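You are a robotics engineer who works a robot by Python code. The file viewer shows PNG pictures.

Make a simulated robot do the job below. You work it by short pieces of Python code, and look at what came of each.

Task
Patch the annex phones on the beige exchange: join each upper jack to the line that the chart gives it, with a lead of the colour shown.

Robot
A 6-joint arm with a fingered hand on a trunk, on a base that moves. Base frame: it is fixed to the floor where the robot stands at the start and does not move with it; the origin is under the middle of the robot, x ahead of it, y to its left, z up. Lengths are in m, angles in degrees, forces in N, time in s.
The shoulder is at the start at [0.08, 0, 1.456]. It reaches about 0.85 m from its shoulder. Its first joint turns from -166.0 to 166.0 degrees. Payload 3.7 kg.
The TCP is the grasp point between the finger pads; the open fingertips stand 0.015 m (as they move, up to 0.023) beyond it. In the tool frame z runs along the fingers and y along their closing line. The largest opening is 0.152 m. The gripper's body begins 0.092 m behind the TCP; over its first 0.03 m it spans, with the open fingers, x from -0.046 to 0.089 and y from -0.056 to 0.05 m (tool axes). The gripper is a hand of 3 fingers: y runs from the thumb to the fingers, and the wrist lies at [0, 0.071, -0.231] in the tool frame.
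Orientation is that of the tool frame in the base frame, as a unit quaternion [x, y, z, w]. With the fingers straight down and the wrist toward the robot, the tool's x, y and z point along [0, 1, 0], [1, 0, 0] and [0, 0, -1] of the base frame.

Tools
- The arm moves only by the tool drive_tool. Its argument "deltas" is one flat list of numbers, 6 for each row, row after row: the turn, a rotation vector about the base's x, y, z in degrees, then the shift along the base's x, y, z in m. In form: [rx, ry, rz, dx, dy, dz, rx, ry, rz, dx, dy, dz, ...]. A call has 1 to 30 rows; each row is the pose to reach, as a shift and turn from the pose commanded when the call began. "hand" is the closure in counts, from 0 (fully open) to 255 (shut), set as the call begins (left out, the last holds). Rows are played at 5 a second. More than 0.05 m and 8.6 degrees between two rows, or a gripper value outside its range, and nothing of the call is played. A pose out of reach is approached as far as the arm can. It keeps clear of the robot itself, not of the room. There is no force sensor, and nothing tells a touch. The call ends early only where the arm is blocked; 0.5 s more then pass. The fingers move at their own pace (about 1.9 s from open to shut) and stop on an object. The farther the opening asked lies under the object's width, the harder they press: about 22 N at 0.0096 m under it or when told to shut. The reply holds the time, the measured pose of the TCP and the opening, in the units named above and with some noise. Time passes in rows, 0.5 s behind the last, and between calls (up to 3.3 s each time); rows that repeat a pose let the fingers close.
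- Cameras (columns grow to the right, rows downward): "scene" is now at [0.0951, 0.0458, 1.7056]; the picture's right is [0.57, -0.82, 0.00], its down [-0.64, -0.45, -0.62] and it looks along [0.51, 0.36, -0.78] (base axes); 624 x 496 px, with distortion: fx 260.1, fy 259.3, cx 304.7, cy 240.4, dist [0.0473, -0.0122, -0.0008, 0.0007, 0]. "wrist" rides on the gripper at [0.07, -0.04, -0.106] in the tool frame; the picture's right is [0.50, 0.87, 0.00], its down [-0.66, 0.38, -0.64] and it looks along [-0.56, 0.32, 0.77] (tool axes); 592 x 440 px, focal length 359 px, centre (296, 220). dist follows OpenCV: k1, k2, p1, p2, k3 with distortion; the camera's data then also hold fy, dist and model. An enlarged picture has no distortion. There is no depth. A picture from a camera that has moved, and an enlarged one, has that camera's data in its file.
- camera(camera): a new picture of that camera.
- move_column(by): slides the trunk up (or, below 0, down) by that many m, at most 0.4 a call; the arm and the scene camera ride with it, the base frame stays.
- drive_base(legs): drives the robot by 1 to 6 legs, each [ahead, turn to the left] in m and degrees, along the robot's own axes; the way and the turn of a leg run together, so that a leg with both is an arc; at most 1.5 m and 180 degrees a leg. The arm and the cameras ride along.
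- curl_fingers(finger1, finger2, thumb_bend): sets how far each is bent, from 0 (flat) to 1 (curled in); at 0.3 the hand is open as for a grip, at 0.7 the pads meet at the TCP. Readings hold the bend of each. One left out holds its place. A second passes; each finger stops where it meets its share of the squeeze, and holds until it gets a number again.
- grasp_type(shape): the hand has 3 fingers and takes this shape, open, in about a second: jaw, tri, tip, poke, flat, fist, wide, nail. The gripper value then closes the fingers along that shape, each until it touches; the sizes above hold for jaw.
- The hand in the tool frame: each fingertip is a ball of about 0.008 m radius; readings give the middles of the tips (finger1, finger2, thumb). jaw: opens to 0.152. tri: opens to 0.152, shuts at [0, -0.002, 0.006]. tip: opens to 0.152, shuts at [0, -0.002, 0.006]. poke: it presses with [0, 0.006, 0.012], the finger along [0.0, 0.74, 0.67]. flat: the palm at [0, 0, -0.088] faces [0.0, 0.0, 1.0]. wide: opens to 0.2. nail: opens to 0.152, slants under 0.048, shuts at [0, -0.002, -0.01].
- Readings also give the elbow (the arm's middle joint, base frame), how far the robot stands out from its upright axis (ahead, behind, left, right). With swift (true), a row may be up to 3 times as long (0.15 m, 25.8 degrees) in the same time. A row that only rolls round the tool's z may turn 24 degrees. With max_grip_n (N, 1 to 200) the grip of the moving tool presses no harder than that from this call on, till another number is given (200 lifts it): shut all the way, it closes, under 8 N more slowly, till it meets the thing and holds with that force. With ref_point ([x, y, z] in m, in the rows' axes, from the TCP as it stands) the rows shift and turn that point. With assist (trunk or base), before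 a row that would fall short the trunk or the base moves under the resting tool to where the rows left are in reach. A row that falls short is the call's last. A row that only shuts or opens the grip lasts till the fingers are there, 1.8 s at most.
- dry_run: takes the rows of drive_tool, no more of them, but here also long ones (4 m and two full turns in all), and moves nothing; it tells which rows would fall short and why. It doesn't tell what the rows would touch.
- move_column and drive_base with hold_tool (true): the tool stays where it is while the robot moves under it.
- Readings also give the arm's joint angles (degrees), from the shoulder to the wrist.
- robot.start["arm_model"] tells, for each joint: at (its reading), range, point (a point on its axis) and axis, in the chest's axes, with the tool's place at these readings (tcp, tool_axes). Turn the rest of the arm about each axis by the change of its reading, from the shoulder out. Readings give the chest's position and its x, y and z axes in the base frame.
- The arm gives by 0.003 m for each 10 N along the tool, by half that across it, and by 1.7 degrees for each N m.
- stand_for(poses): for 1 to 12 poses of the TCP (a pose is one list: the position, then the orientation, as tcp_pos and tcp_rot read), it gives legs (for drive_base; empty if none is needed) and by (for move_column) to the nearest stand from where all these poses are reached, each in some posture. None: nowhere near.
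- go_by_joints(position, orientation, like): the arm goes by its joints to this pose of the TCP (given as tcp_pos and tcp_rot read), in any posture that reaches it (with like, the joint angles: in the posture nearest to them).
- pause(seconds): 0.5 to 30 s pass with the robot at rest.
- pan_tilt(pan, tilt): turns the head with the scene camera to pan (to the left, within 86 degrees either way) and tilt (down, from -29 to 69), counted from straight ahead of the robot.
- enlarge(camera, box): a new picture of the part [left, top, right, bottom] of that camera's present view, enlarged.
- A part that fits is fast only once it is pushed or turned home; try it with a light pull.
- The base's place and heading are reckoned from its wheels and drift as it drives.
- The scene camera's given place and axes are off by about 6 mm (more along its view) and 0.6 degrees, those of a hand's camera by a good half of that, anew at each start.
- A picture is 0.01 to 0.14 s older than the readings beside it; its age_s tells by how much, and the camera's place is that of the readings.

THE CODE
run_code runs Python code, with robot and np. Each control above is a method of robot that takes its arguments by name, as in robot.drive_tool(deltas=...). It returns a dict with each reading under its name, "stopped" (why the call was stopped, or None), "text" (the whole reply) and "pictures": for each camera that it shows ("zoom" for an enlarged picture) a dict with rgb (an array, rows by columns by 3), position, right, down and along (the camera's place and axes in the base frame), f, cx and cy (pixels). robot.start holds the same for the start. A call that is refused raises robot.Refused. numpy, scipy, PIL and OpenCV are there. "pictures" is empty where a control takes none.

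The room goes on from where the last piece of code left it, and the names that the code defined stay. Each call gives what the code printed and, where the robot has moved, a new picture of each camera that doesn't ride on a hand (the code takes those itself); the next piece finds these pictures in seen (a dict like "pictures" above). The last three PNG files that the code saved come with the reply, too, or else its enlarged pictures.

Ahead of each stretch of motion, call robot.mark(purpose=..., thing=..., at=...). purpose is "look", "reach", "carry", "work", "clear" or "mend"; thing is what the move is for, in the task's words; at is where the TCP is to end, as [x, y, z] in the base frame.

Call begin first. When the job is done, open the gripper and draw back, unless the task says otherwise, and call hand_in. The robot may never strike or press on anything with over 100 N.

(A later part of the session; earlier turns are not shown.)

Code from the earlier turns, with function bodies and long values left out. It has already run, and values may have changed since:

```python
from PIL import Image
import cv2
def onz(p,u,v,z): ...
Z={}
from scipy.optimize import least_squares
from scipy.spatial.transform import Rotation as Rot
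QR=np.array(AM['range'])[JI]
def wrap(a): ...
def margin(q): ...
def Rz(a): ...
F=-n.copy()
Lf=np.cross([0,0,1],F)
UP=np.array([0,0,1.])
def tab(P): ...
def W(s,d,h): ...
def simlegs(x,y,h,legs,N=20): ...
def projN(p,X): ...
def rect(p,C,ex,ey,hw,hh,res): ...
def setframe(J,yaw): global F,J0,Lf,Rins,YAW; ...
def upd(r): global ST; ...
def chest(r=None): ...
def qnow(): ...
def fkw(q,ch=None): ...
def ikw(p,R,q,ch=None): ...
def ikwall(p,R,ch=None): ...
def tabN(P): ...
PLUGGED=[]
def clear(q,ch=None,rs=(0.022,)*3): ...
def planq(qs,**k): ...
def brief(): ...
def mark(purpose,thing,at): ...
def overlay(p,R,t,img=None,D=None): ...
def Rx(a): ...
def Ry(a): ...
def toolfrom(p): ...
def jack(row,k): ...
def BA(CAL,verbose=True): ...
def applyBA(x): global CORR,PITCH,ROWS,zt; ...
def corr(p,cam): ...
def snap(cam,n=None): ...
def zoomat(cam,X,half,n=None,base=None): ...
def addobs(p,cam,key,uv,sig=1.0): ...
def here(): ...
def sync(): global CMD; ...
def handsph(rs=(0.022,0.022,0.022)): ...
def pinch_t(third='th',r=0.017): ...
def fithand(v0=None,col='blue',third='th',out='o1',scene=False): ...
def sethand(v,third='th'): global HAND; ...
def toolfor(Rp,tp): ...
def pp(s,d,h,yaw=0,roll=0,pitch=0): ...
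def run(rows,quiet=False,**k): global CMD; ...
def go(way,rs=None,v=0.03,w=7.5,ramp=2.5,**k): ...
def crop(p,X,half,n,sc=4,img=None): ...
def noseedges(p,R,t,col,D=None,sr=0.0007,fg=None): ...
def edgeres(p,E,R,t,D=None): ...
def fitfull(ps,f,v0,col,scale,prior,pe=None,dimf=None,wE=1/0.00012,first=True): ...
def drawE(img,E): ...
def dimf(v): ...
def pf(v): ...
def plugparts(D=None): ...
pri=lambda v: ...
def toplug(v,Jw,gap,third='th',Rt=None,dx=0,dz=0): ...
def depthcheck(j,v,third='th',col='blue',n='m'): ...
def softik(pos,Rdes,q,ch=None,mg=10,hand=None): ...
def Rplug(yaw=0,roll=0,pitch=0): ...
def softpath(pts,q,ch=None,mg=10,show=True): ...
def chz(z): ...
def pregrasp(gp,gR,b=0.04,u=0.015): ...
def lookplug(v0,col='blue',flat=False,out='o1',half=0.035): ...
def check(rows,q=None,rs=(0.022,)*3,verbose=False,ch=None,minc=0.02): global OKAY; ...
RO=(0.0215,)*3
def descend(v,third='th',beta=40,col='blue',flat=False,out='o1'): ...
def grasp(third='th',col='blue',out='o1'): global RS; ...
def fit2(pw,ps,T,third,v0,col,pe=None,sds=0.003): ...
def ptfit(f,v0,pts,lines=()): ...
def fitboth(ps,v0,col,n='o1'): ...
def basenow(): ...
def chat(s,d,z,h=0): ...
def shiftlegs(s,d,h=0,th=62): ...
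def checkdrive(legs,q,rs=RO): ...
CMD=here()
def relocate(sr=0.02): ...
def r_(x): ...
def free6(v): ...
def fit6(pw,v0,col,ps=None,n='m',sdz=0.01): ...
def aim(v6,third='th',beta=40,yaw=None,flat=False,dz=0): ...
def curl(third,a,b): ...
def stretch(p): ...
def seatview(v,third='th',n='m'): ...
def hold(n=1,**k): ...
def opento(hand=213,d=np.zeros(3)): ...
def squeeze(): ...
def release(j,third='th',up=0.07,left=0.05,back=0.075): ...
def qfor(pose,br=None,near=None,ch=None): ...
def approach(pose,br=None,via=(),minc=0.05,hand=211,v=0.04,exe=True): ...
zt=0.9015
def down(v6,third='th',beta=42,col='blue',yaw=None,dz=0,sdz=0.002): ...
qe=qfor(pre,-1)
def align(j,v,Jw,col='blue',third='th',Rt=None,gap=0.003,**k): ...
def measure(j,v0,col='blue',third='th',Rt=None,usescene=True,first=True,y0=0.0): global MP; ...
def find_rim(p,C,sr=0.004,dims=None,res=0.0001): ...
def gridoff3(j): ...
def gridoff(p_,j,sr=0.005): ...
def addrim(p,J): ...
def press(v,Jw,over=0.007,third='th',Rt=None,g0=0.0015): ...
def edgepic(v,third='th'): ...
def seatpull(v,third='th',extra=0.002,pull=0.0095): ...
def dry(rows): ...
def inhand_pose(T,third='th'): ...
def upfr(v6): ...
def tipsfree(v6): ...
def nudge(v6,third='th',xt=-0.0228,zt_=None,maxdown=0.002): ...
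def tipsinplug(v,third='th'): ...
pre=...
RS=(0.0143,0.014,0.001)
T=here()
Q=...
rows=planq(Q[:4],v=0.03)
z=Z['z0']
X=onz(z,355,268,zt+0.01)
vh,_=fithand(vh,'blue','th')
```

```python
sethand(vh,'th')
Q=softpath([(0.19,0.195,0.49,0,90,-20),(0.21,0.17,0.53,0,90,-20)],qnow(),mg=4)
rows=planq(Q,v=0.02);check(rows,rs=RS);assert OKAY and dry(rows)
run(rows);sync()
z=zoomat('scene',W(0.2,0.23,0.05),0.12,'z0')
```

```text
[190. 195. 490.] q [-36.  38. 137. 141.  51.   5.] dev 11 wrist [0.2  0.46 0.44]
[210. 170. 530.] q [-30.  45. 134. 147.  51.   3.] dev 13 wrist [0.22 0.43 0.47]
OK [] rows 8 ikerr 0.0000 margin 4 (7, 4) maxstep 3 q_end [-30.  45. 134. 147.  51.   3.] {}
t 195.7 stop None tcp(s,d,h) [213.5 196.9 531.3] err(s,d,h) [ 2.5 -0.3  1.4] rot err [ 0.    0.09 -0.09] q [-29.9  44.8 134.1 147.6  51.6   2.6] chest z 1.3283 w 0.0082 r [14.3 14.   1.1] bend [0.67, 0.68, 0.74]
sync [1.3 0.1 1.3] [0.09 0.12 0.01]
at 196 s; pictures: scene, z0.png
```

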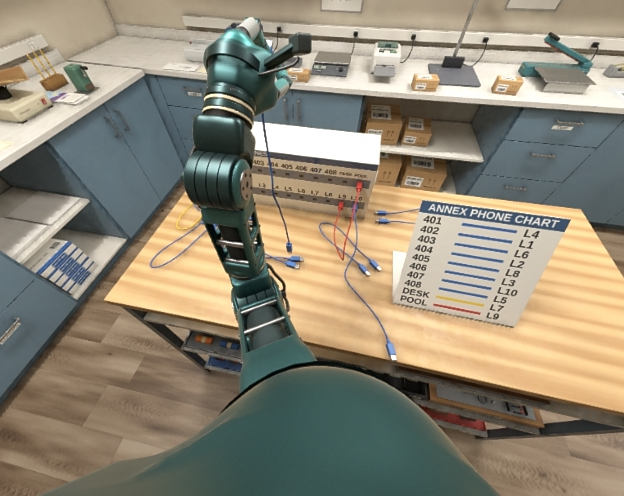

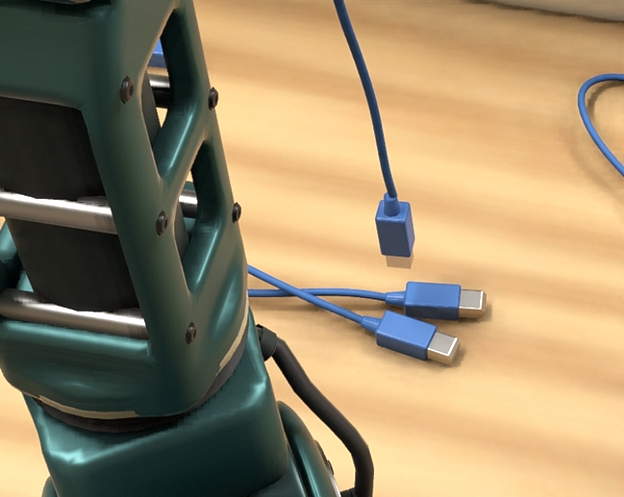

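```python
def tv(p,s0,s1,d0,d1,h=0.003,res=0.0008,n='t0',grid=0.05):
    C=W((s0+s1)/2,(d0+d1)/2,h);im,ok,a,b=rect(p,C,-Lf,-F,(s1-s0)/2,(d1-d0)/2,res);im=im.copy();im[~ok]=0
    for s in np.arange(np.ceil(s0/grid)*grid,s1,grid):
        for d in np.arange(np.ceil(d0/grid)*grid,d1,grid):
            x,y=int((s-s0)/res),int((d-d0)/res);cv2.circle(im,(x,y),1,(0,0,0),-1)
        cv2.putText(im,'%d'%round(s*100),(int((s-s0)/res)-8,12),0,0.4,(0,0,0),1)
    for d in np.arange(np.ceil(d0/grid)*grid,d1,grid): cv2.putText(im,'%d'%round(d*100),(2,int((d-d0)/res)+4),0,0.4,(0,0,0),1)
    if n: Image.fromarray(im).save(n+'.png')
    return im
z=zoomat('scene',W(0.36,0.24,0.0),0.24,'z0');tv(z,0.1,0.65,0.0,0.46)
for h in (0.02,0.04,0.06): print(tabN(onz(z,*projN(z,onz(Z['z0'],0,0,zt)),zt+h)) if False else '')
```

```text
at 199 s; pictures: z0.png, t0.png
```

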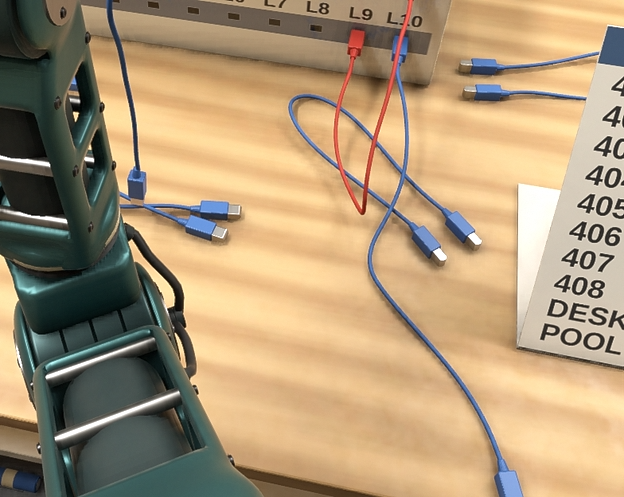

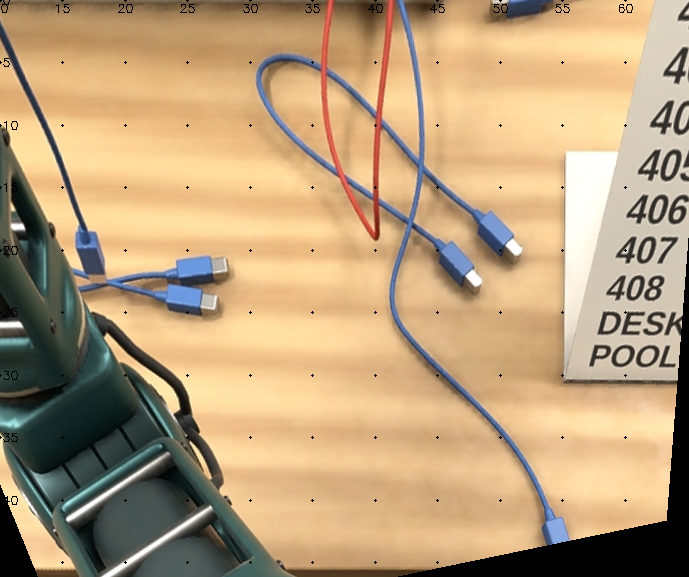

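```python
sethand(vh,'th');print(tab(chest()[0]),basenow()[2]-YAW)
for dd in (0.08,0.10):
    c,Rc=chest();ch=(c-Rc[:,0]*dd,Rc)
    print('back',dd,[q.round(0) for q in ikwall(*toplug(vh,jack(0,8),-0.022),ch) if margin(q)>-5])
    Q=softpath([(0.33,0.26,0.53,10,90,-20),(0.42,0.265,0.52,10,90,-20),(0.42,0.265,0.485,10,90,-20),(0.36,0.26,0.43,10,90,-15),(0.30,0.23,0.34,5,90,-10),(0.31,0.14,0.22,0,90,0),(0.32,0.07,0.10,0,90,0)],qnow(),ch,mg=4)
```

```text
[0.3915 0.7669 0.4268] 3.072564289336226
back 0.08 [array([ -2.,  46.,  37.,   8.,  11., 175.])]
[330. 260. 530.] q [-16.  40. 143. 154.  51.   4.] dev 26 wrist [0.3  0.51 0.45]
[420. 265. 520.] q [-10.  39. 143. 144.  51.   7.] dev 38 wrist [0.33 0.51 0.45]
[420. 265. 485.] q [  3.  22. 143. 160.  27.  23.] dev 33 wrist [0.39 0.5  0.37]
[360. 260. 430.] q [ -5.  17. 143. 160.  28.  18.] dev 28 wrist [0.36 0.51 0.34]
[300. 230. 340.] q [-14.  22. 138. 160.  51.  10.] dev 10 wrist [0.31 0.5  0.36]
[310. 140. 220.] q [ -9.  26. 112. 160.  43.  16.] dev 5 wrist [0.31 0.39 0.3 ]
[320.  70. 100.] q [ -4.  28.  81. 160.  15.  22.] dev 2 wrist [0.33 0.32 0.19]
back 0.1 []
[330. 260. 530.] q [-12.  41. 140. 160.  51.   8.] dev 23 wrist [0.32 0.52 0.46]
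[420. 265. 520.] q [ -1.  39. 143. 160.  51.  13.] dev 30 wrist [0.37 0.52 0.44]
[420. 265. 485.] q [ -1.  32. 143. 160.  46.  13.] dev 29 wrist [0.37 0.52 0.41]
[360. 260. 430.] q [ -8.  29. 143. 160.  51.  10.] dev 22 wrist [0.34 0.52 0.4 ]
[300. 230. 340.] q [-13.  25. 134. 160.  51.  10.] dev 10 wrist [0.31 0.5  0.36]
[310. 140. 220.] q [ -9.  28. 107. 160.  41.  16.] dev 5 wrist [0.31 0.39 0.3 ]
[320.  70. 100.] q [ -4.  31.  74. 160.  12.  22.] dev 1 wrist [0.34 0.32 0.19]
at 199 s; pictures: none, as the robot has not moved
```

```python
def hang(q,ch=None):
    p,R,ps=fkw(q,ch);t=p+R@HAND[0];x=(R@HAND[1])[:,0];b=t-x*0.038;xh=x*np.array([1,1,0])
    return b-xh*0.04-UP*(0.46+0.03*x[2])
def hangik(s,d,h,q,mg=5,w=(1,1,1,1,1,0.5),ch=None):
    q0=np.array(q,float);lo,hi=QR[:,0]+mg,QR[:,1]-mg
    x=least_squares(lambda x:np.r_[(hang(x,ch)-W(s,d,h))*3000,(x-q0)*np.array(w)*0.1],np.clip(q0,lo+.1,hi-.1),bounds=(lo,hi)).x
    p,R,ps=fkw(x,ch);Rp=R@HAND[1];xa=Rp[:,0]
    print('q',x.round(0),'hang',tabN(hang(x,ch)).round(3),'plug',tabN(p+R@HAND[0]).round(3),'yaw %.0f pitch %.0f'%(wrap(np.degrees(np.arctan2(xa[1],xa[0]))-YAW),-np.degrees(np.arcsin(xa[2]))),'elbow',tabN(ps[2]).round(2),'wrist',tabN(ps[4]).round(2))
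    return x
print(tabN(hang(qnow())))
for j7 in (3,60,-60):
    q=qnow();q[5]=j7;hangik(0.45,0.375,0.02,q)
print([tabN(x).round(2) for x in fkw(qnow())[2]])
```

```text
[0.209  0.2358 0.034 ]
q [-22.  33. 142. 108.  50. -51.] hang [0.45  0.375 0.02 ] plug [0.497 0.337 0.523] yaw -51 pitch -39 elbow [0.3  0.49 0.16] wrist [0.27 0.44 0.42]
q [-23.  37. 142.  99.  50. -31.] hang [0.45  0.375 0.02 ] plug [0.504 0.346 0.522] yaw -62 pitch -38 elbow [0.29 0.48 0.18] wrist [0.27 0.44 0.44]
q [-20.  27. 142. 116.  50. -74.] hang [0.45  0.375 0.02 ] plug [0.489 0.328 0.522] yaw -40 pitch -38 elbow [0.32 0.51 0.14] wrist [0.28 0.44 0.39]
[array([0.39, 0.69, 0.53]), array([0.39, 0.69, 0.43]), array([0.24, 0.46, 0.21]), array([0.22, 0.43, 0.29]), array([0.22, 0.43, 0.47]), array([0.22, 0.38, 0.51])]
at 199 s; pictures: none, as the robot has not moved
```

```python
q0=qnow();qa=hangik(0.45,0.375,0.03,np.r_[q0[:5],-30])
qm=hangik(0.33,0.31,0.04,(q0+qa)/2)
pre=toplug(vh,jack(0,8),0.009);qe=qfor(pre,1);print(qe)
Q1=[qm,qa]
Q2=[hangik(0.45,0.375,-0.005,qa)]
for t,(s,d,h) in zip((0.15,0.35,0.55,0.7),((0.40,0.365,-0.05),(0.35,0.335,-0.11),(0.32,0.28,-0.18),(0.315,0.21,-0.26))):
    g=qa.copy();g[3:]=qa[3:]+(np.array([150,45,15])-qa[3:])*t/0.7;g[:3]=Q2[-1][:3];Q2.append(hangik(s,d,h,g))
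Q2+=softpath([(0.32,0.075,0.125,0,90,0)],Q2[-1],mg=5)+[qe]
rows1=planq(Q1,v=0.022,w=5,ramp=4);check(rows1,rs=RS);print(dry(rows1))
```

```text
q [-21.  33. 142. 113.  50. -63.] hang [0.45  0.375 0.03 ] plug [0.493 0.333 0.533] yaw -46 pitch -40 elbow [0.3  0.49 0.16] wrist [0.28 0.44 0.42]
q [-34.  40. 142. 128.  49. -37.] hang [0.33 0.31 0.04] plug [0.354 0.256 0.544] yaw -24 pitch -40 elbow [0.24 0.49 0.19] wrist [0.22 0.47 0.45]
Traceback (most recent call last):
  File "code138", line 3, in <module>
    pre=toplug(vh,jack(0,8),0.009);qe=qfor(pre,1);print(qe)
                                      ~~~~^^^^^^^
  File "code99", line 6, in qfor
    return min(S,key=lambda q:np.abs(q-near).sum())
ValueError: min() iterable argument is empty
at 199 s; pictures: none, as the robot has not moved
```

```python
def fithand2(v0,col='blue',third='th',out='o1'):
    T=here();f=inhand_pose(T,third);R_,t_=f(v0);pw=zoomat('wrist',t_-R_[:,0]*0.010,0.026)
    v,e,Es=fitfull([pw],f,v0,col,[1e-3]*3+[2]*3,lambda v:np.array([v[1]/0.0005,v[4]/2.5,v[5]/3])*2)
    Image.fromarray(drawE(overlay(stretch(pw) if np.median(pw['rgb'])<90 else pw,*f(v)),Es[0])).save(out+'.png');print('in hand',(v[:3]*1000).round(1),v[3:].round(1),'rms %.2f'%e);tipsinplug(v,third);return v
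vh=fithand2(vh)
for g in (0.009,-0.021):
  for z_ in (1.25,1.29,1.328,1.37):
    print(g,z_,[q.round(0) for q in ikwall(*toplug(vh,jack(0,8),g),chz(z_)) if margin(q)>-20])
```

```text
in hand [ 0.7  0.8 -0.7] [ 5.3 -2.6 -1.1] rms 0.18
tips in plug frame [[-21.2, -13.2, 4.7], [-22.6, 10.9, 4.8], [-19.9, -0.9, 13.7]]
0.009 1.25 [array([  -4.,   24.,   95.,  -12.,  -24., -169.]), array([ -4.,  24.,  95., 168.,  24.,  11.])]
0.009 1.29 [array([  -4.,   22.,   90.,  -17.,  -17., -163.]), array([ -4.,  22.,  90., 163.,  17.,  17.])]
0.009 1.328 [array([  -4.,   21.,   83.,  -30.,  -10., -150.]), array([ -4.,  21.,  83., 150.,  10.,  30.])]
0.009 1.37 [array([ -4.,  21.,  74., -95.,  -5., -84.]), array([-4., 21., 74., 85.,  5., 96.])]
-0.021 1.25 [array([  -4.,   29.,   87.,  -12.,  -21., -168.]), array([ -4.,  29.,  87., 168.,  21.,  12.])]
-0.021 1.29 [array([  -4.,   27.,   81.,  -19.,  -14., -161.]), array([ -4.,  27.,  81., 161.,  14.,  19.])]
-0.021 1.328 [array([  -4.,   26.,   74.,  -41.,   -7., -139.]), array([ -4.,  26.,  74., 139.,   7.,  41.])]
-0.021 1.37 [array([  -4.,   27.,   65., -134.,   -6.,  -45.]), array([ -4.,  27.,  65.,  46.,   6., 135.])]
at 202 s; pictures: o1.png
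```

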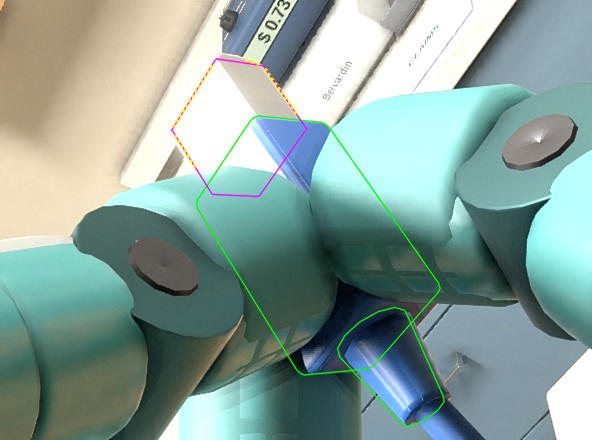

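```python
sethand(vh,'th');q0=qnow();qa=hangik(0.45,0.37,0.03,np.r_[q0[:5],-30])
qm=hangik(0.33,0.31,0.04,(q0+qa)/2)
pre=toplug(vh,jack(0,8),0.009);qe=qfor(pre,1);print(qe)
Q1=[qm,qa]
rows1=planq(Q1,v=0.02,w=4.5,ramp=5);check(rows1,rs=RS);assert OKAY and dry(rows1)
run(rows1)
z=zoomat('scene',W(0.42,0.33,0.03),0.16,'z0')
```

```text
q [-20.  33. 142. 115.  50. -62.] hang [0.45 0.37 0.03] plug [0.494 0.327 0.532] yaw -45 pitch -38 elbow [0.3  0.49 0.16] wrist [0.28 0.44 0.42]
q [-33.  39. 142. 129.  49. -37.] hang [0.33 0.31 0.04] plug [0.354 0.254 0.542] yaw -23 pitch -39 elbow [0.24 0.49 0.19] wrist [0.23 0.47 0.45]
[ -4.3005  20.7941  83.1073 150.1498   9.7657  30.1442]
OK [] rows 28 ikerr 0.0000 margin 4 (0, 4) maxstep 4 q_end [-20.  33. 142. 115.  50. -62.] {}
t 211.9 stop None tcp(s,d,h) [470.3 332.6 525.2] err(s,d,h) [ 0.5 -0.8  1.7] rot err [-0.12 -0.12 -0.23] q [-19.8  32.9 141.9 115.4  49.9 -62. ] chest z 1.3283 w 0.0081 r [13.6 14.   1.1] bend [0.68, 0.68, 0.73]
at 212 s; pictures: scene, z0.png
```

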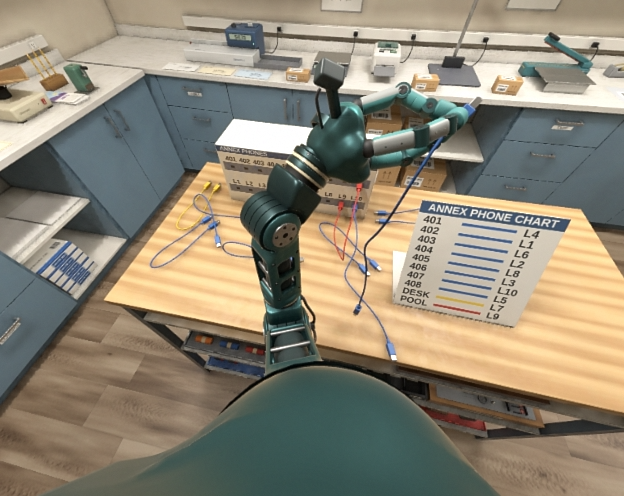

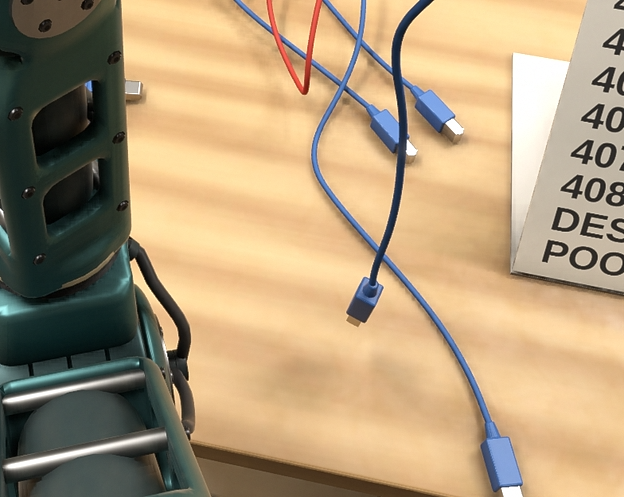

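```python
Q2=[hangik(0.445,0.375,-0.005,qa)]
for t,(s,d,h) in zip((0.15,0.35,0.55,0.7),((0.39,0.37,-0.05),(0.34,0.34,-0.11),(0.315,0.28,-0.18),(0.315,0.21,-0.26))):
    g=qa.copy();g[3:]=qa[3:]+(np.array([150,42,15])-qa[3:])*t/0.7;g[:3]=Q2[-1][:3];Q2.append(hangik(s,d,h,g))
Q2+=softpath([(0.32,0.07,0.115,0,90,3)],Q2[-1],mg=5)+[qe]
rows=planq(Q2,v=0.028,w=6,ramp=3);check(rows,rs=RS);print(dry(rows))
```

```text
q [-21.  25. 142. 111.  50. -61.] hang [ 0.445  0.375 -0.005] plug [0.488 0.328 0.494] yaw -43 pitch -35 elbow [0.31 0.53 0.13] wrist [0.28 0.44 0.38]
q [-32.  16. 142. 110.  50. -59.] hang [ 0.39  0.37 -0.05] plug [0.421 0.311 0.445] yaw -28 pitch -31 elbow [0.32 0.58 0.11] wrist [0.24 0.47 0.34]
q [-36.   9. 142. 120.  47. -44.] hang [ 0.34  0.34 -0.11] plug [0.354 0.271 0.379] yaw -11 pitch -26 elbow [0.33 0.62 0.1 ] wrist [0.23 0.5  0.31]
q [-26.   9. 141. 139.  45.  -8.] hang [ 0.315  0.28  -0.18 ] plug [0.322 0.206 0.3  ] yaw -6 pitch -17 elbow [0.34 0.61 0.1 ] wrist [0.27 0.47 0.3 ]
q [-14.  13. 125. 149.  42.  13.] hang [ 0.315  0.21  -0.26 ] plug [0.324 0.133 0.206] yaw -6 pitch -5 elbow [0.35 0.58 0.1 ] wrist [0.29 0.39 0.27]
[320.  70. 115.] q [ -7.  17. 104. 159.  29.  19.] dev 3 wrist [0.32 0.32 0.21]
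OK [] rows 31 ikerr 0.0000 margin 5 (0, 2) maxstep 7 q_end [ -4.  21.  83. 150.  10.  30.] {'table': (0.058, 'tip', 30), 'exch': (0.03, 'tip', 30), 'plugs': (0.011, 'fing', 30)}
True
at 215 s; pictures: scene
```

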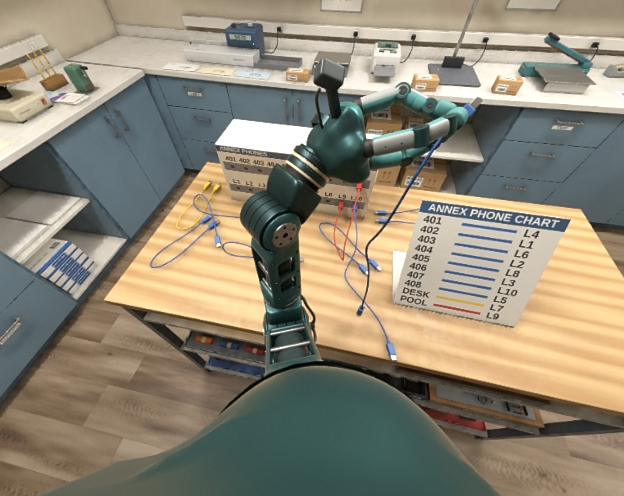

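```python
rows=planq(Q2,v=0.03,w=6.2,ramp=3);check(rows,rs=RS);assert OKAY and dry(rows)
run(rows);sync()
j=(0,8);vh,Jw,T=measure(j,vh,'blue','th')
z=zoomat('scene',W(0.36,0.24,0.0),0.24,'z0')
```

```text
OK [] rows 29 ikerr 0.0000 margin 5 (0, 2) maxstep 7 q_end [ -4.  21.  83. 150.  10.  30.] {'table': (0.058, 'tip', 28), 'exch': (0.03, 'tip', 28), 'plugs': (0.011, 'fing', 28)}
t 221.0 stop None tcp(s,d,h) [322.7  44.7  76.8] err(s,d,h) [0.6 0.2 0.7] rot err [-0.32 -0.13 -0.26] q [ -4.4  20.7  83.3 148.5  10.   31.4] chest z 1.3283 w 0.008 r [14.2 14.   1.3] bend [0.68, 0.68, 0.73]
sync [-0.6  0.7  1.3] [-0.39 -0.12 -0.19]
grid [((0, 8), 0.5, [-0.7, 2.0]), ((1, 7), 0.25, [-1.2, 1.5]), ((1, 8), 0.25, [-1.3, 1.8])] offset(right,nearer,up) [-1.  -0.3  1.7]
inhand [ 0.6  0.7 -1.2] [ 8.2 -1.  -0.5] rms 0.17 nE [20, 0]
tip-jack (right,gap,up) [-0.3 10.2 -2.6] rot(F,up,left) [0.1 1.4 2.8]
at 221 s; pictures: scene, m.png, z0.png
```

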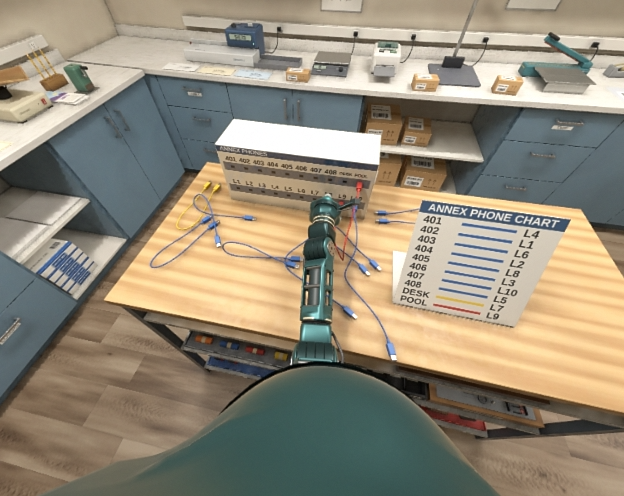

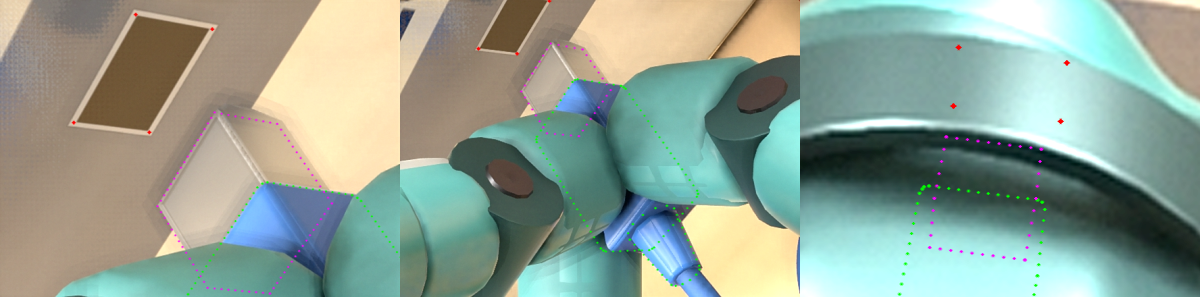

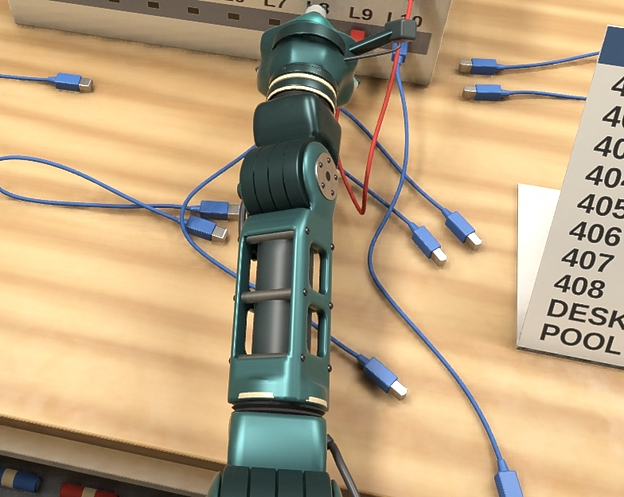

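```python
for z_ in (1.328,1.29):
 for dp,dy in ((0,0),(2,0),(2,-1.5),(0,-1.5),(2,1.5)):
  Rt=Rz(YAW+dy)@Ry(dp)@Rx(-90)
  print(z_,dp,dy,[[q.round(0).tolist() for q in ikwall(*toplug(vh,Jw,g,'th',Rt),chz(z_)) if margin(q)>-20 and q[4]>0] for g in (0.003,-0.021)])
```

```text
1.328 0 0 [[[-5.0, 21.0, 80.0, 115.0, 8.0, 65.0]], [[-5.0, 26.0, 73.0, 95.0, 7.0, 84.0]]]
1.328 2 0 [[[-5.0, 22.0, 81.0, 133.0, 10.0, 46.0]], [[-5.0, 26.0, 74.0, 121.0, 8.0, 59.0]]]
1.328 2 -1.5 [[[-6.0, 22.0, 81.0, 125.0, 12.0, 54.0]], [[-6.0, 26.0, 74.0, 113.0, 10.0, 66.0]]]
1.328 0 -1.5 [[[-6.0, 21.0, 80.0, 108.0, 10.0, 70.0]], [[-6.0, 26.0, 73.0, 93.0, 9.0, 86.0]]]
1.328 2 1.5 [[[-4.0, 22.0, 82.0, 145.0, 9.0, 35.0]], [[-4.0, 26.0, 74.0, 133.0, 6.0, 47.0]]]
1.29 0 0 [[[-5.0, 22.0, 87.0, 146.0, 13.0, 33.0]], [[-5.0, 26.0, 80.0, 140.0, 11.0, 39.0]]]
1.29 2 0 [[[-5.0, 23.0, 88.0, 153.0, 16.0, 26.0]], [[-5.0, 27.0, 81.0, 149.0, 14.0, 30.0]]]
1.29 2 -1.5 [[[-6.0, 23.0, 88.0, 145.0, 17.0, 33.0]], [[-6.0, 27.0, 81.0, 141.0, 15.0, 37.0]]]
1.29 0 -1.5 [[[-6.0, 22.0, 87.0, 138.0, 15.0, 40.0]], [[-6.0, 27.0, 80.0, 131.0, 12.0, 47.0]]]
1.29 2 1.5 [[[-4.0, 23.0, 88.0, 161.0, 16.0, 18.0]], [[-4.0, 27.0, 81.0, 159.0, 13.0, 21.0]]]
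at 221 s; pictures: none, as the robot has not moved
```

```python
Rt=Rz(YAW)@Ry(1)@Rx(-90)
vh,Jw,T=align(j,vh,Jw,'blue','th',Rt=Rt,usescene=False);brief()
```

```text
OK [] rows 3 ikerr 0.0000 margin 20 (0, 3) maxstep 13 q_end [ -5.  22.  81. 125.   9.  55.] {'table': (0.059, 'tip', 0), 'exch': (0.024, 'tip', 2), 'plugs': (0.01, 'fing', 1)}
sync [ 1.6  0.7 -0.4] [ 0.24 -0.27  0.06]
grid [((0, 5), 0.28, [1.1, 0.4]), ((0, 6), 0.2, [0.7, 0.5]), ((0, 8), 0.3, [0.7, 0.6]), ((1, 6), 0.49, [0.2, 0.3]), ((1, 7), 0.48, [0.1, 0.5]), ((1, 8), 0.5, [0.1, 0.7])] offset(right,nearer,up) [ 0.5 -0.1  0.5]
inhand [ 0.6  0.6 -1.2] [ 8.4 -1.1 -0.3] rms 0.17 nE [19]
tip-jack (right,gap,up) [0.1 3.5 0.6] rot(F,up,left) [ 0.4  0.  -0.1]
t 222.2 stop None tcp(s,d,h) [322.9  38.5  78.8] err(s,d,h) [ 0.4 -0.7  0.6] rot err [-0.09 -0.03 -0.05] q [ -5.2  21.4  80.9 123.7   8.7  55.7] chest z 1.3283 w 0.008 r [14.2 14.   1.3] bend [0.68, 0.68, 0.73]
at 222 s; pictures: scene, m.png
```

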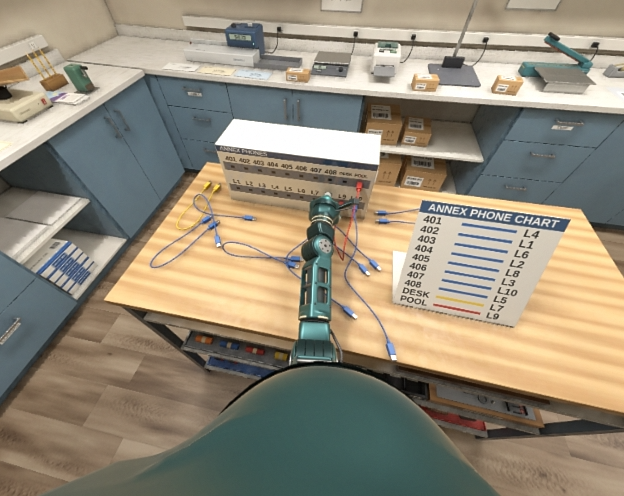

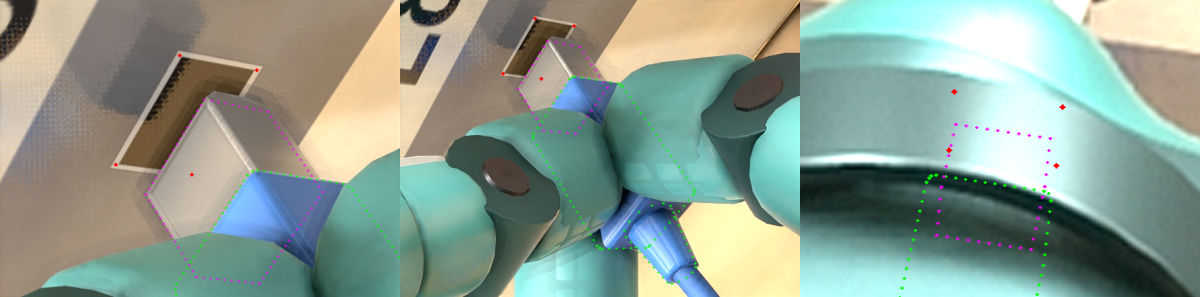

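```python
press(vh,Jw,0.007,'th',Rt=Rt)
```

```text
OK [] rows 8 ikerr 0.0000 margin 42 (0, 3) maxstep 3 q_end [ -5.  26.  74. 106.   7.  74.] {'table': (0.059, 'tip', 0), 'exch': (0.001, 'tip', 7), 'plugs': (-0.0, 'fing', 4)}
t 224.3 stop None tcp(s,d,h) [322.   18.9  77.1] err(s,d,h) [-0.3  3.5 -0.4] rot err [-0.01 -0.02  0.13] q [ -5.   25.4  73.7 104.5   7.3  74.7] chest z 1.3295 w 0.0083 r [14.2 14.1  1.3] bend [0.68, 0.68, 0.72]
body front (if unslipped) depth -3.6 lag [-1.9  3.5 -1.3] tips [[0.0121, 0.0075, 0.0043], [-0.0124, 0.0067, 0.0035], [0.0006, -0.0012, 0.0023]]
at 224 s; pictures: scene, m.png
```

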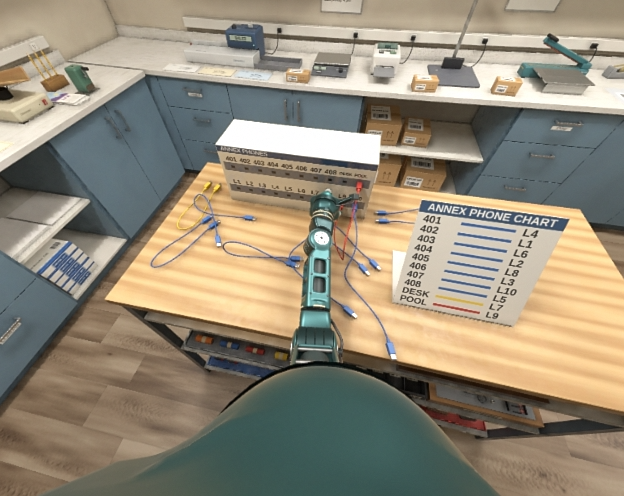

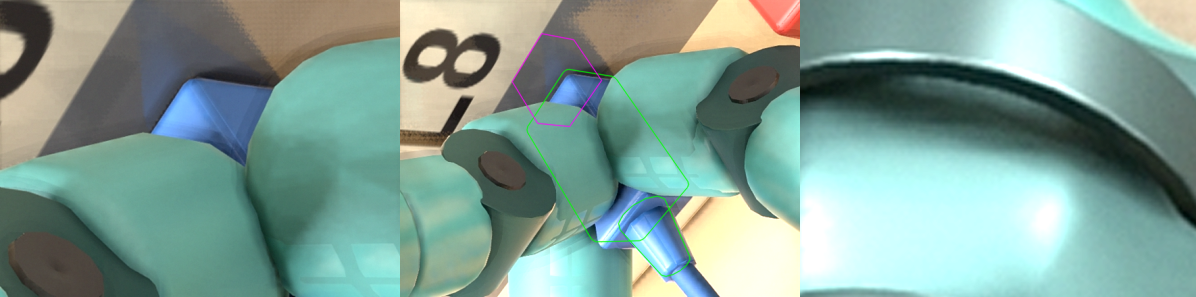

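```python
seatpull(vh,'th',extra=0.002,pull=0.0095)
```

```text
lags [-1.9  3.5 -1.3] [-1.8  5.2 -1.3] [-2.6 -2.1 -1.5] [[0.0121, 0.0075, 0.0043], [-0.0124, 0.0067, 0.0035], [-0.0008, -0.0012, 0.003]]
at 226 s; pictures: scene, m.png
```

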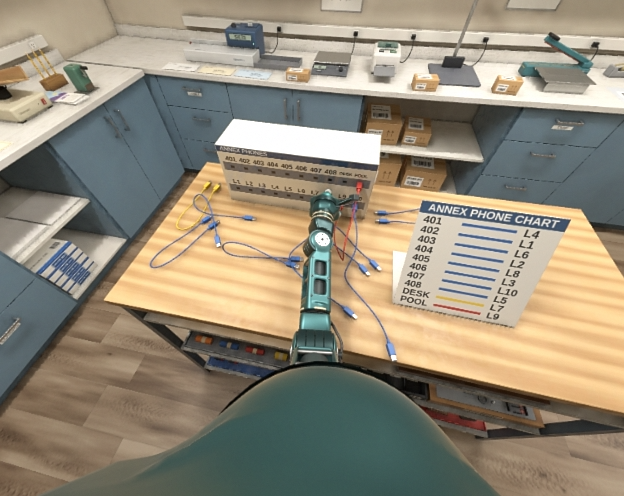

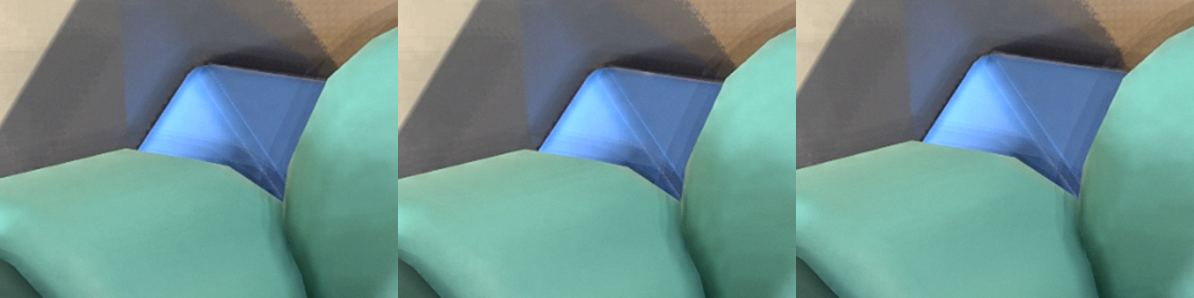

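```python
run([(CMD[0]+F*0.0025,CMD[1])],quiet=True)
tgt=W(0.30,0.16,0.30);mark('clear','plug in jack L8',tgt)
curl('th',0.645,0.69);PLUGGED.append(j)
z=CMD[1][:,2].copy();q1,_=ikw(CMD[0]-z*0.02+UP*0.012,CMD[1],qnow())
q2,_=ikw(CMD[0]-z*0.04+UP*0.07,CMD[1],q1);q3,e=ikw(tgt,Rot.from_rotvec(-Lf*np.radians(10)).as_matrix()@CMD[1],q2);print(q1,q2,q3,e)
rows=planq([q1,q2,q3],v=0.035);check(rows,rs=(0.019,0.019,0.01));assert OKAY and dry(rows);run(rows);sync()
z=zoomat('scene',W(-0.05,0.1,0.0),0.2,'z0');tv(z,-0.25,0.3,-0.12,0.36)
```

```text
t 228.1 stop None tcp(s,d,h) [322.3  21.1  76.5] err(s,d,h) [ 0.   0.7 -1. ] rot err [-0.1  -0.14 -0.2 ] q [ -4.9  24.9  74.8 107.1   7.2  72.1] chest z 1.3276 w 0.0067 r [17.5 19.6  7. ] bend [0.66, 0.65, 0.7]
[[0.0149, 0.0092, 0.0056], [-0.0168, 0.01, 0.0052], [0.0002, -0.007, 0.0042]]
[ -5.2089  22.1415  84.6124 142.0891  11.7479  36.6905] [ -5.502   22.7882  99.1757 162.4472  25.5704  15.2536] [-13.137   18.1606 132.4211 159.1955  44.551   10.6506] 1.747695922903309e-08
OK [] rows 11 ikerr 0.0000 margin 2 (4, 3) maxstep 19 q_end [-13.  18. 132. 159.  45.  11.] {'table': (0.052, 'tip', 0), 'exch': (0.005, 'tip', 0), 'plugs': (-0.002, 'fing', 0)}
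t 230.8 stop None tcp(s,d,h) [299.4 158.  300.5] err(s,d,h) [-0.6 -2.   0.5] rot err [-0.31  0.3   0.06] q [-13.   18.5 132.  159.6  44.7  10.2] chest z 1.3279 w 0.011 r [19.3 19.8 10.3] bend [0.64, 0.64, 0.69]
sync [-2.4 -2.3  0.1] [-0.32  0.23  0.16]
at 231 s; pictures: scene, z0.png, t0.png
```

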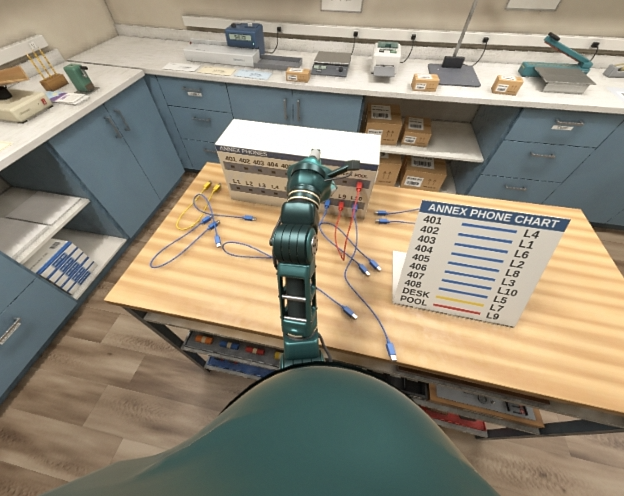

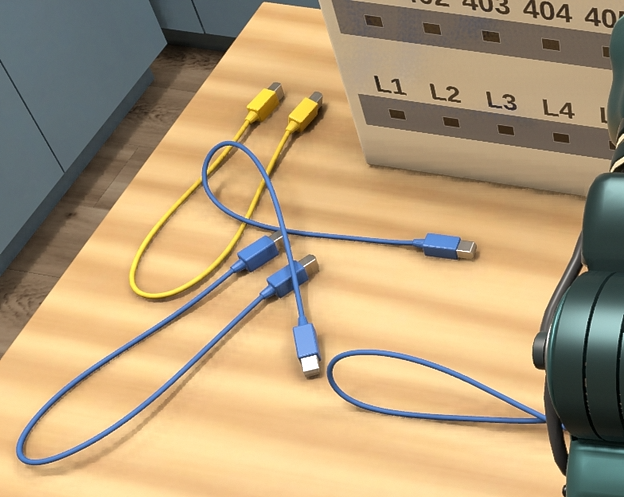

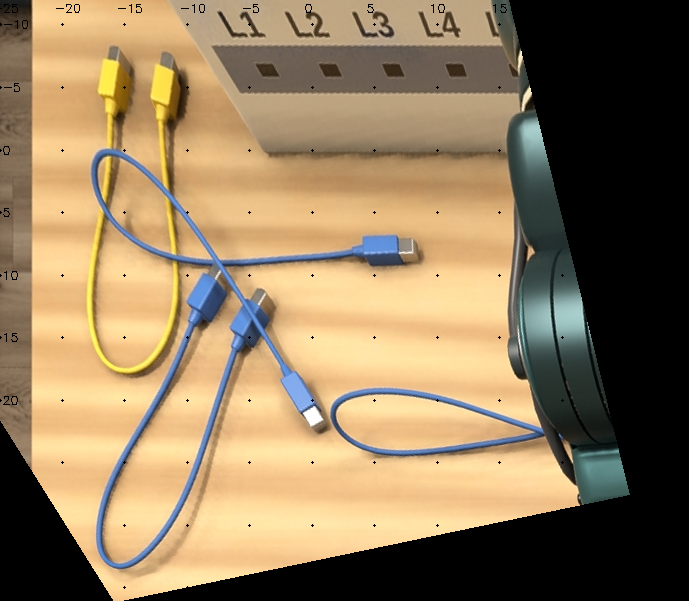

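```python
FLAT=False
for st in ((0.2,0.75),(0.17,0.75),(0.22,0.745)):
    ch=chat(*st,1.328)
    v=np.r_[W(-0.158,-0.05,0.0075),YAW+0,0,0];g=aim(v,'th',42)
    print(st,'Y1',[q.round(0).tolist() for q in ikwall(*g,ch) if margin(q)>0])
    for jj in ((0,7),(1,9),(0,1),(1,7)):
        print('   ',jj,[q.round(0).tolist() for q in ikwall(*toplug(np.zeros(6),jack(*jj),-0.02),ch) if margin(q)>0])
legs=shiftlegs(0.19,0.748);checkdrive(legs,qnow())
print([tab([x,y,0])[:2].round(3).tolist() for x,y,h in simlegs(*basenow(),legs,2)])
```

```text
(0.2, 0.75) Y1 []
    (0, 7) [[-4.0, 26.0, 55.0, 27.0, 9.0, 64.0], [-4.0, 26.0, 55.0, -153.0, -10.0, -116.0]]
    (1, 9) [[8.0, 25.0, 77.0, 33.0, -14.0, 58.0], [8.0, 25.0, 77.0, -147.0, 14.0, -122.0]]
    (0, 1) []
    (1, 7) [[-4.0, 24.0, 78.0, -19.0, -13.0, 108.0], [-4.0, 24.0, 78.0, 161.0, 13.0, -72.0]]
(0.17, 0.75) Y1 []
    (0, 7) [[-0.0, 26.0, 56.0, 2.0, 8.0, 88.0]]
    (1, 9) [[12.0, 26.0, 76.0, 46.0, -16.0, 45.0], [12.0, 26.0, 76.0, -134.0, 16.0, -135.0]]
    (0, 1) []
    (1, 7) [[-0.0, 24.0, 79.0, -1.0, -13.0, 91.0]]
(0.22, 0.745) Y1 []
    (0, 7) [[-7.0, 25.0, 57.0, -139.0, -11.0, -131.0], [-7.0, 25.0, 57.0, 41.0, 11.0, 49.0]]
    (1, 9) [[5.0, 23.0, 80.0, 22.0, -14.0, 68.0], [5.0, 23.0, 80.0, -158.0, 14.0, -112.0]]
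    (0, 1) []
    (1, 7) [[-7.0, 24.0, 79.0, -29.0, -15.0, 118.0], [-7.0, 24.0, 79.0, 151.0, 15.0, -62.0]]
[[-0.07, -65.1], [-0.164, 0.0], [-0.05, 62.0], [0.194, 0.0]] {'table': (0.092, 'elbow'), 'exch': (0.139, 'tip'), 'chart': (0.04, 'tip'), 'plugs': (0.166, 'tip')}
[[0.392, 0.767], [0.384, 0.801], [0.359, 0.825], [0.286, 0.864], [0.214, 0.902], [0.196, 0.92], [0.189, 0.944], [0.189, 0.847], [0.189, 0.75]]
at 231 s; pictures: none, as the robot has not moved
```

```python
def ikc(pose,ch,rs=RO):
    o=[]
    for q in ikwall(*pose,ch):
        if margin(q)>0:
            c=clear(q,ch,rs);o.append((q.round(0).astype(int).tolist()))
    return o
for s_ in (0.08,0.13,0.18):
  for z_ in (1.22,1.27):
    ch=chat(s_,0.748,z_)
    v=np.r_[W(-0.158,-0.05,0.0075),YAW+0,0,0];g=aim(v,'th',42)
    print(s_,z_,'Y1',ikc(g,ch))
    for jj in ((0,7),(1,9),(0,1),(0,4)):
        print('   ',jj,ikc(toplug(np.zeros(6),jack(*jj),-0.02),ch), 'elbow h', [round(tabN(fkw(np.array(q,float),ch)[2][2])[2],3) for q in ikc(toplug(np.zeros(6),jack(*jj),0.02),ch)][:1])
```

```text
0.08 1.22 Y1 [[-26, 50, 47, -72, -27, -110], [-26, 50, 47, 108, 27, 70]]
    (0, 7) [[11, 26, 80, 37, -19, 54], [11, 26, 80, -143, 19, -126]] elbow h [np.float64(0.007)]
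    (1, 9) [[23, 34, 84, 41, -36, 55], [23, 34, 84, -139, 36, -125]] elbow h [np.float64(0.037)]
    (0, 1) [[-23, 31, 70, -66, -26, 153], [-23, 31, 70, 114, 26, -27]] elbow h [np.float64(0.024)]
    (0, 4) [[-7, 25, 82, -22, -17, 112], [-7, 25, 82, 158, 17, -69]] elbow h [np.float64(0.005)]
0.08 1.27 Y1 [[-26, 52, 31, -99, -26, -79], [-26, 52, 31, 81, 26, 101]]
    (0, 7) [[11, 25, 70, 67, -12, 23], [11, 25, 70, -113, 12, -157]] elbow h [np.float64(0.055)]
    (1, 9) [[23, 32, 78, 51, -30, 43], [23, 32, 78, -129, 30, -137]] elbow h [np.float64(0.077)]
    (0, 1) [[-23, 32, 58, 90, 23, 0]] elbow h [np.float64(0.071)]
    (0, 4) [[-7, 24, 72, -49, -9, 139], [-7, 24, 72, 131, 9, -41]] elbow h [np.float64(0.052)]
0.13 1.22 Y1 [[-30, 60, 26, -94, -30, -85], [-30, 60, 26, 86, 30, 95]]
    (0, 7) [[5, 24, 82, 17, -17, 73], [5, 24, 82, -163, 17, -107]] elbow h [np.float64(0.005)]
    (1, 9) [[17, 32, 90, 30, -35, 65], [17, 32, 90, -150, 35, -115]] elbow h [np.float64(0.027)]
    (0, 1) [[-29, 36, 61, -77, -30, 165], [-29, 36, 61, 103, 30, -15]] elbow h [np.float64(0.037)]
    (0, 4) [[-13, 26, 79, -41, -20, 130], [-13, 26, 79, 139, 20, -50]] elbow h [np.float64(0.007)]
0.13 1.27 Y1 []
    (0, 7) [[5, 24, 72, 41, -8, 50], [5, 24, 72, -139, 8, -131]] elbow h [np.float64(0.05)]
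    (1, 9) [[17, 29, 83, 39, -27, 55], [17, 29, 83, -141, 27, -125]] elbow h [np.float64(0.068)]
    (0, 1) [[-29, 37, 48, -99, -29, -170], [-29, 37, 48, 81, 29, 10]] elbow h [np.float64(0.087)]
    (0, 4) [[-13, 26, 69, -71, -14, 161], [-13, 26, 69, 109, 14, -19]] elbow h [np.float64(0.055)]
0.18 1.22 Y1 []
    (0, 7) [[-2, 24, 82, -6, -17, 95]] elbow h [np.float64(0.002)]
    (1, 9) [[10, 30, 93, 19, -34, 74], [10, 30, 93, -161, 34, -106]] elbow h [np.float64(0.021)]
    (0, 1) [[-34, 43, 49, 92, 34, -3]] elbow h [np.float64(0.055)]
    (0, 4) [[-19, 29, 75, -56, -23, 144], [-19, 29, 75, 124, 23, -36]] elbow h [np.float64(0.015)]
0.18 1.27 Y1 []
    (0, 7) [[-2, 24, 73, -15, -6, 105]] elbow h [np.float64(0.05)]
    (1, 9) [[10, 27, 87, 25, -26, 67], [10, 27, 87, -155, 26, -113]] elbow h [np.float64(0.06)]
    (0, 1) [[-34, 47, 28, -111, -36, -154], [-34, 47, 28, 69, 36, 26]] elbow h [np.float64(0.109)]
    (0, 4) [[-19, 29, 64, 97, 19, -8]] elbow h [np.float64(0.062)]
at 231 s; pictures: none, as the robot has not moved
```

```python
legs=shiftlegs(0.08,0.748,th=66);checkdrive(legs,qnow())
P=[tab([x,y,0])[:2].round(3).tolist() for x,y,h in simlegs(*basenow(),legs,2)];print(P)
mark('reach','yellow lead',W(-0.158,-0.04,0.02))
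r=upd(robot.drive_base(legs=legs));print(r['stopped']);CMD=here();old=relocate()
z=zoomat('scene',W(0.1,0.15,0.0),0.36,'z0');tv(z,-0.25,0.55,-0.12,0.46,res=0.001)
```

```text
[[-0.07, -69.1], [-0.275, 0.0], [-0.05, 66.0], [0.227, 0.0]] {'table': (0.091, 'elbow'), 'exch': (0.138, 'tip'), 'chart': (0.04, 'tip'), 'plugs': (0.166, 'tip')}
[[0.392, 0.767], [0.383, 0.801], [0.357, 0.824], [0.231, 0.88], [0.105, 0.936], [0.086, 0.952], [0.079, 0.976], [0.079, 0.862], [0.079, 0.749]]
None
21 shift [0.4 8. ] yaw 0.19 rms mm 0.05
stand [0.0873 0.7513 0.427 ] 0.07125901679384583
at 240 s; pictures: scene, z0.png, t0.png
```

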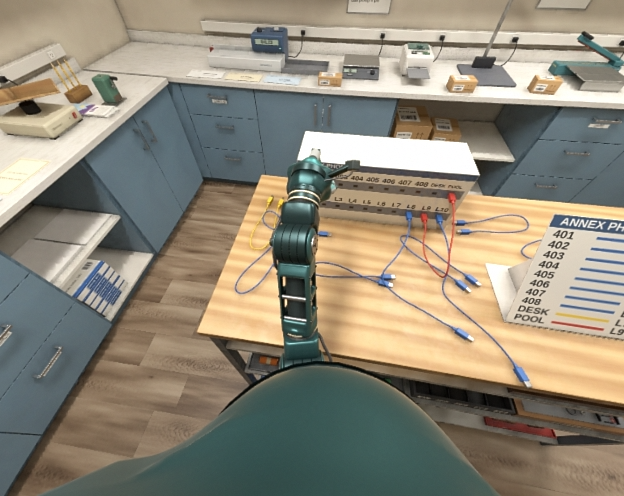

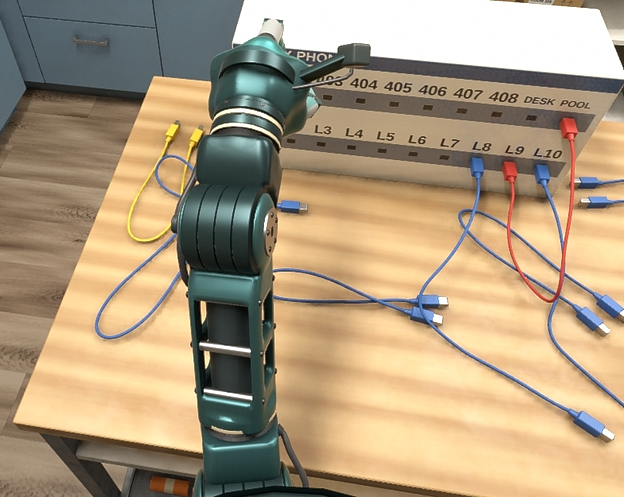

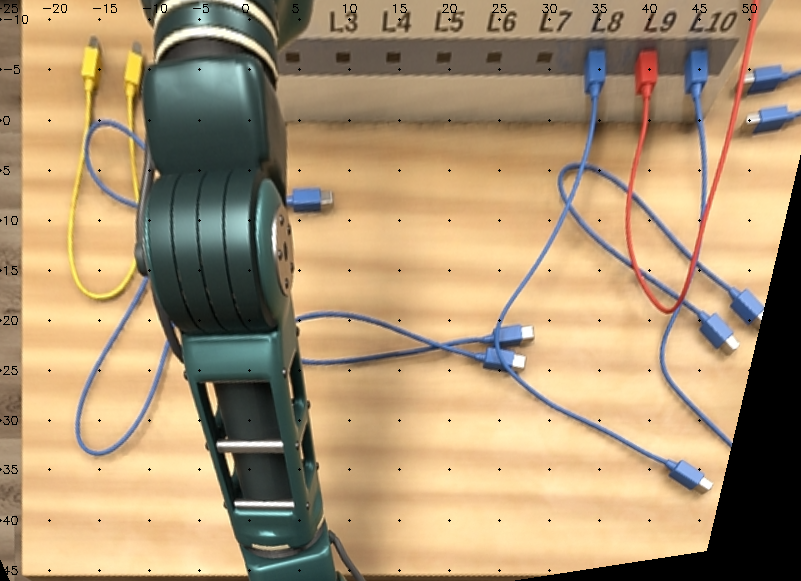

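```python
z=zoomat('scene',W(-0.14,-0.02,0.0),0.05,'z0')
v0=np.r_[W(-0.158,-0.05,0)[:2],YAW-5]
vs=fitboth([z],v0,'yellow')
```

```text
edge [-155.8  -45.8] yaw -8.4 rms 0.266
flat [-156.3  -46.6] yaw -4.5 rms 0.338
at 240 s; pictures: z0.png, o1.png
```

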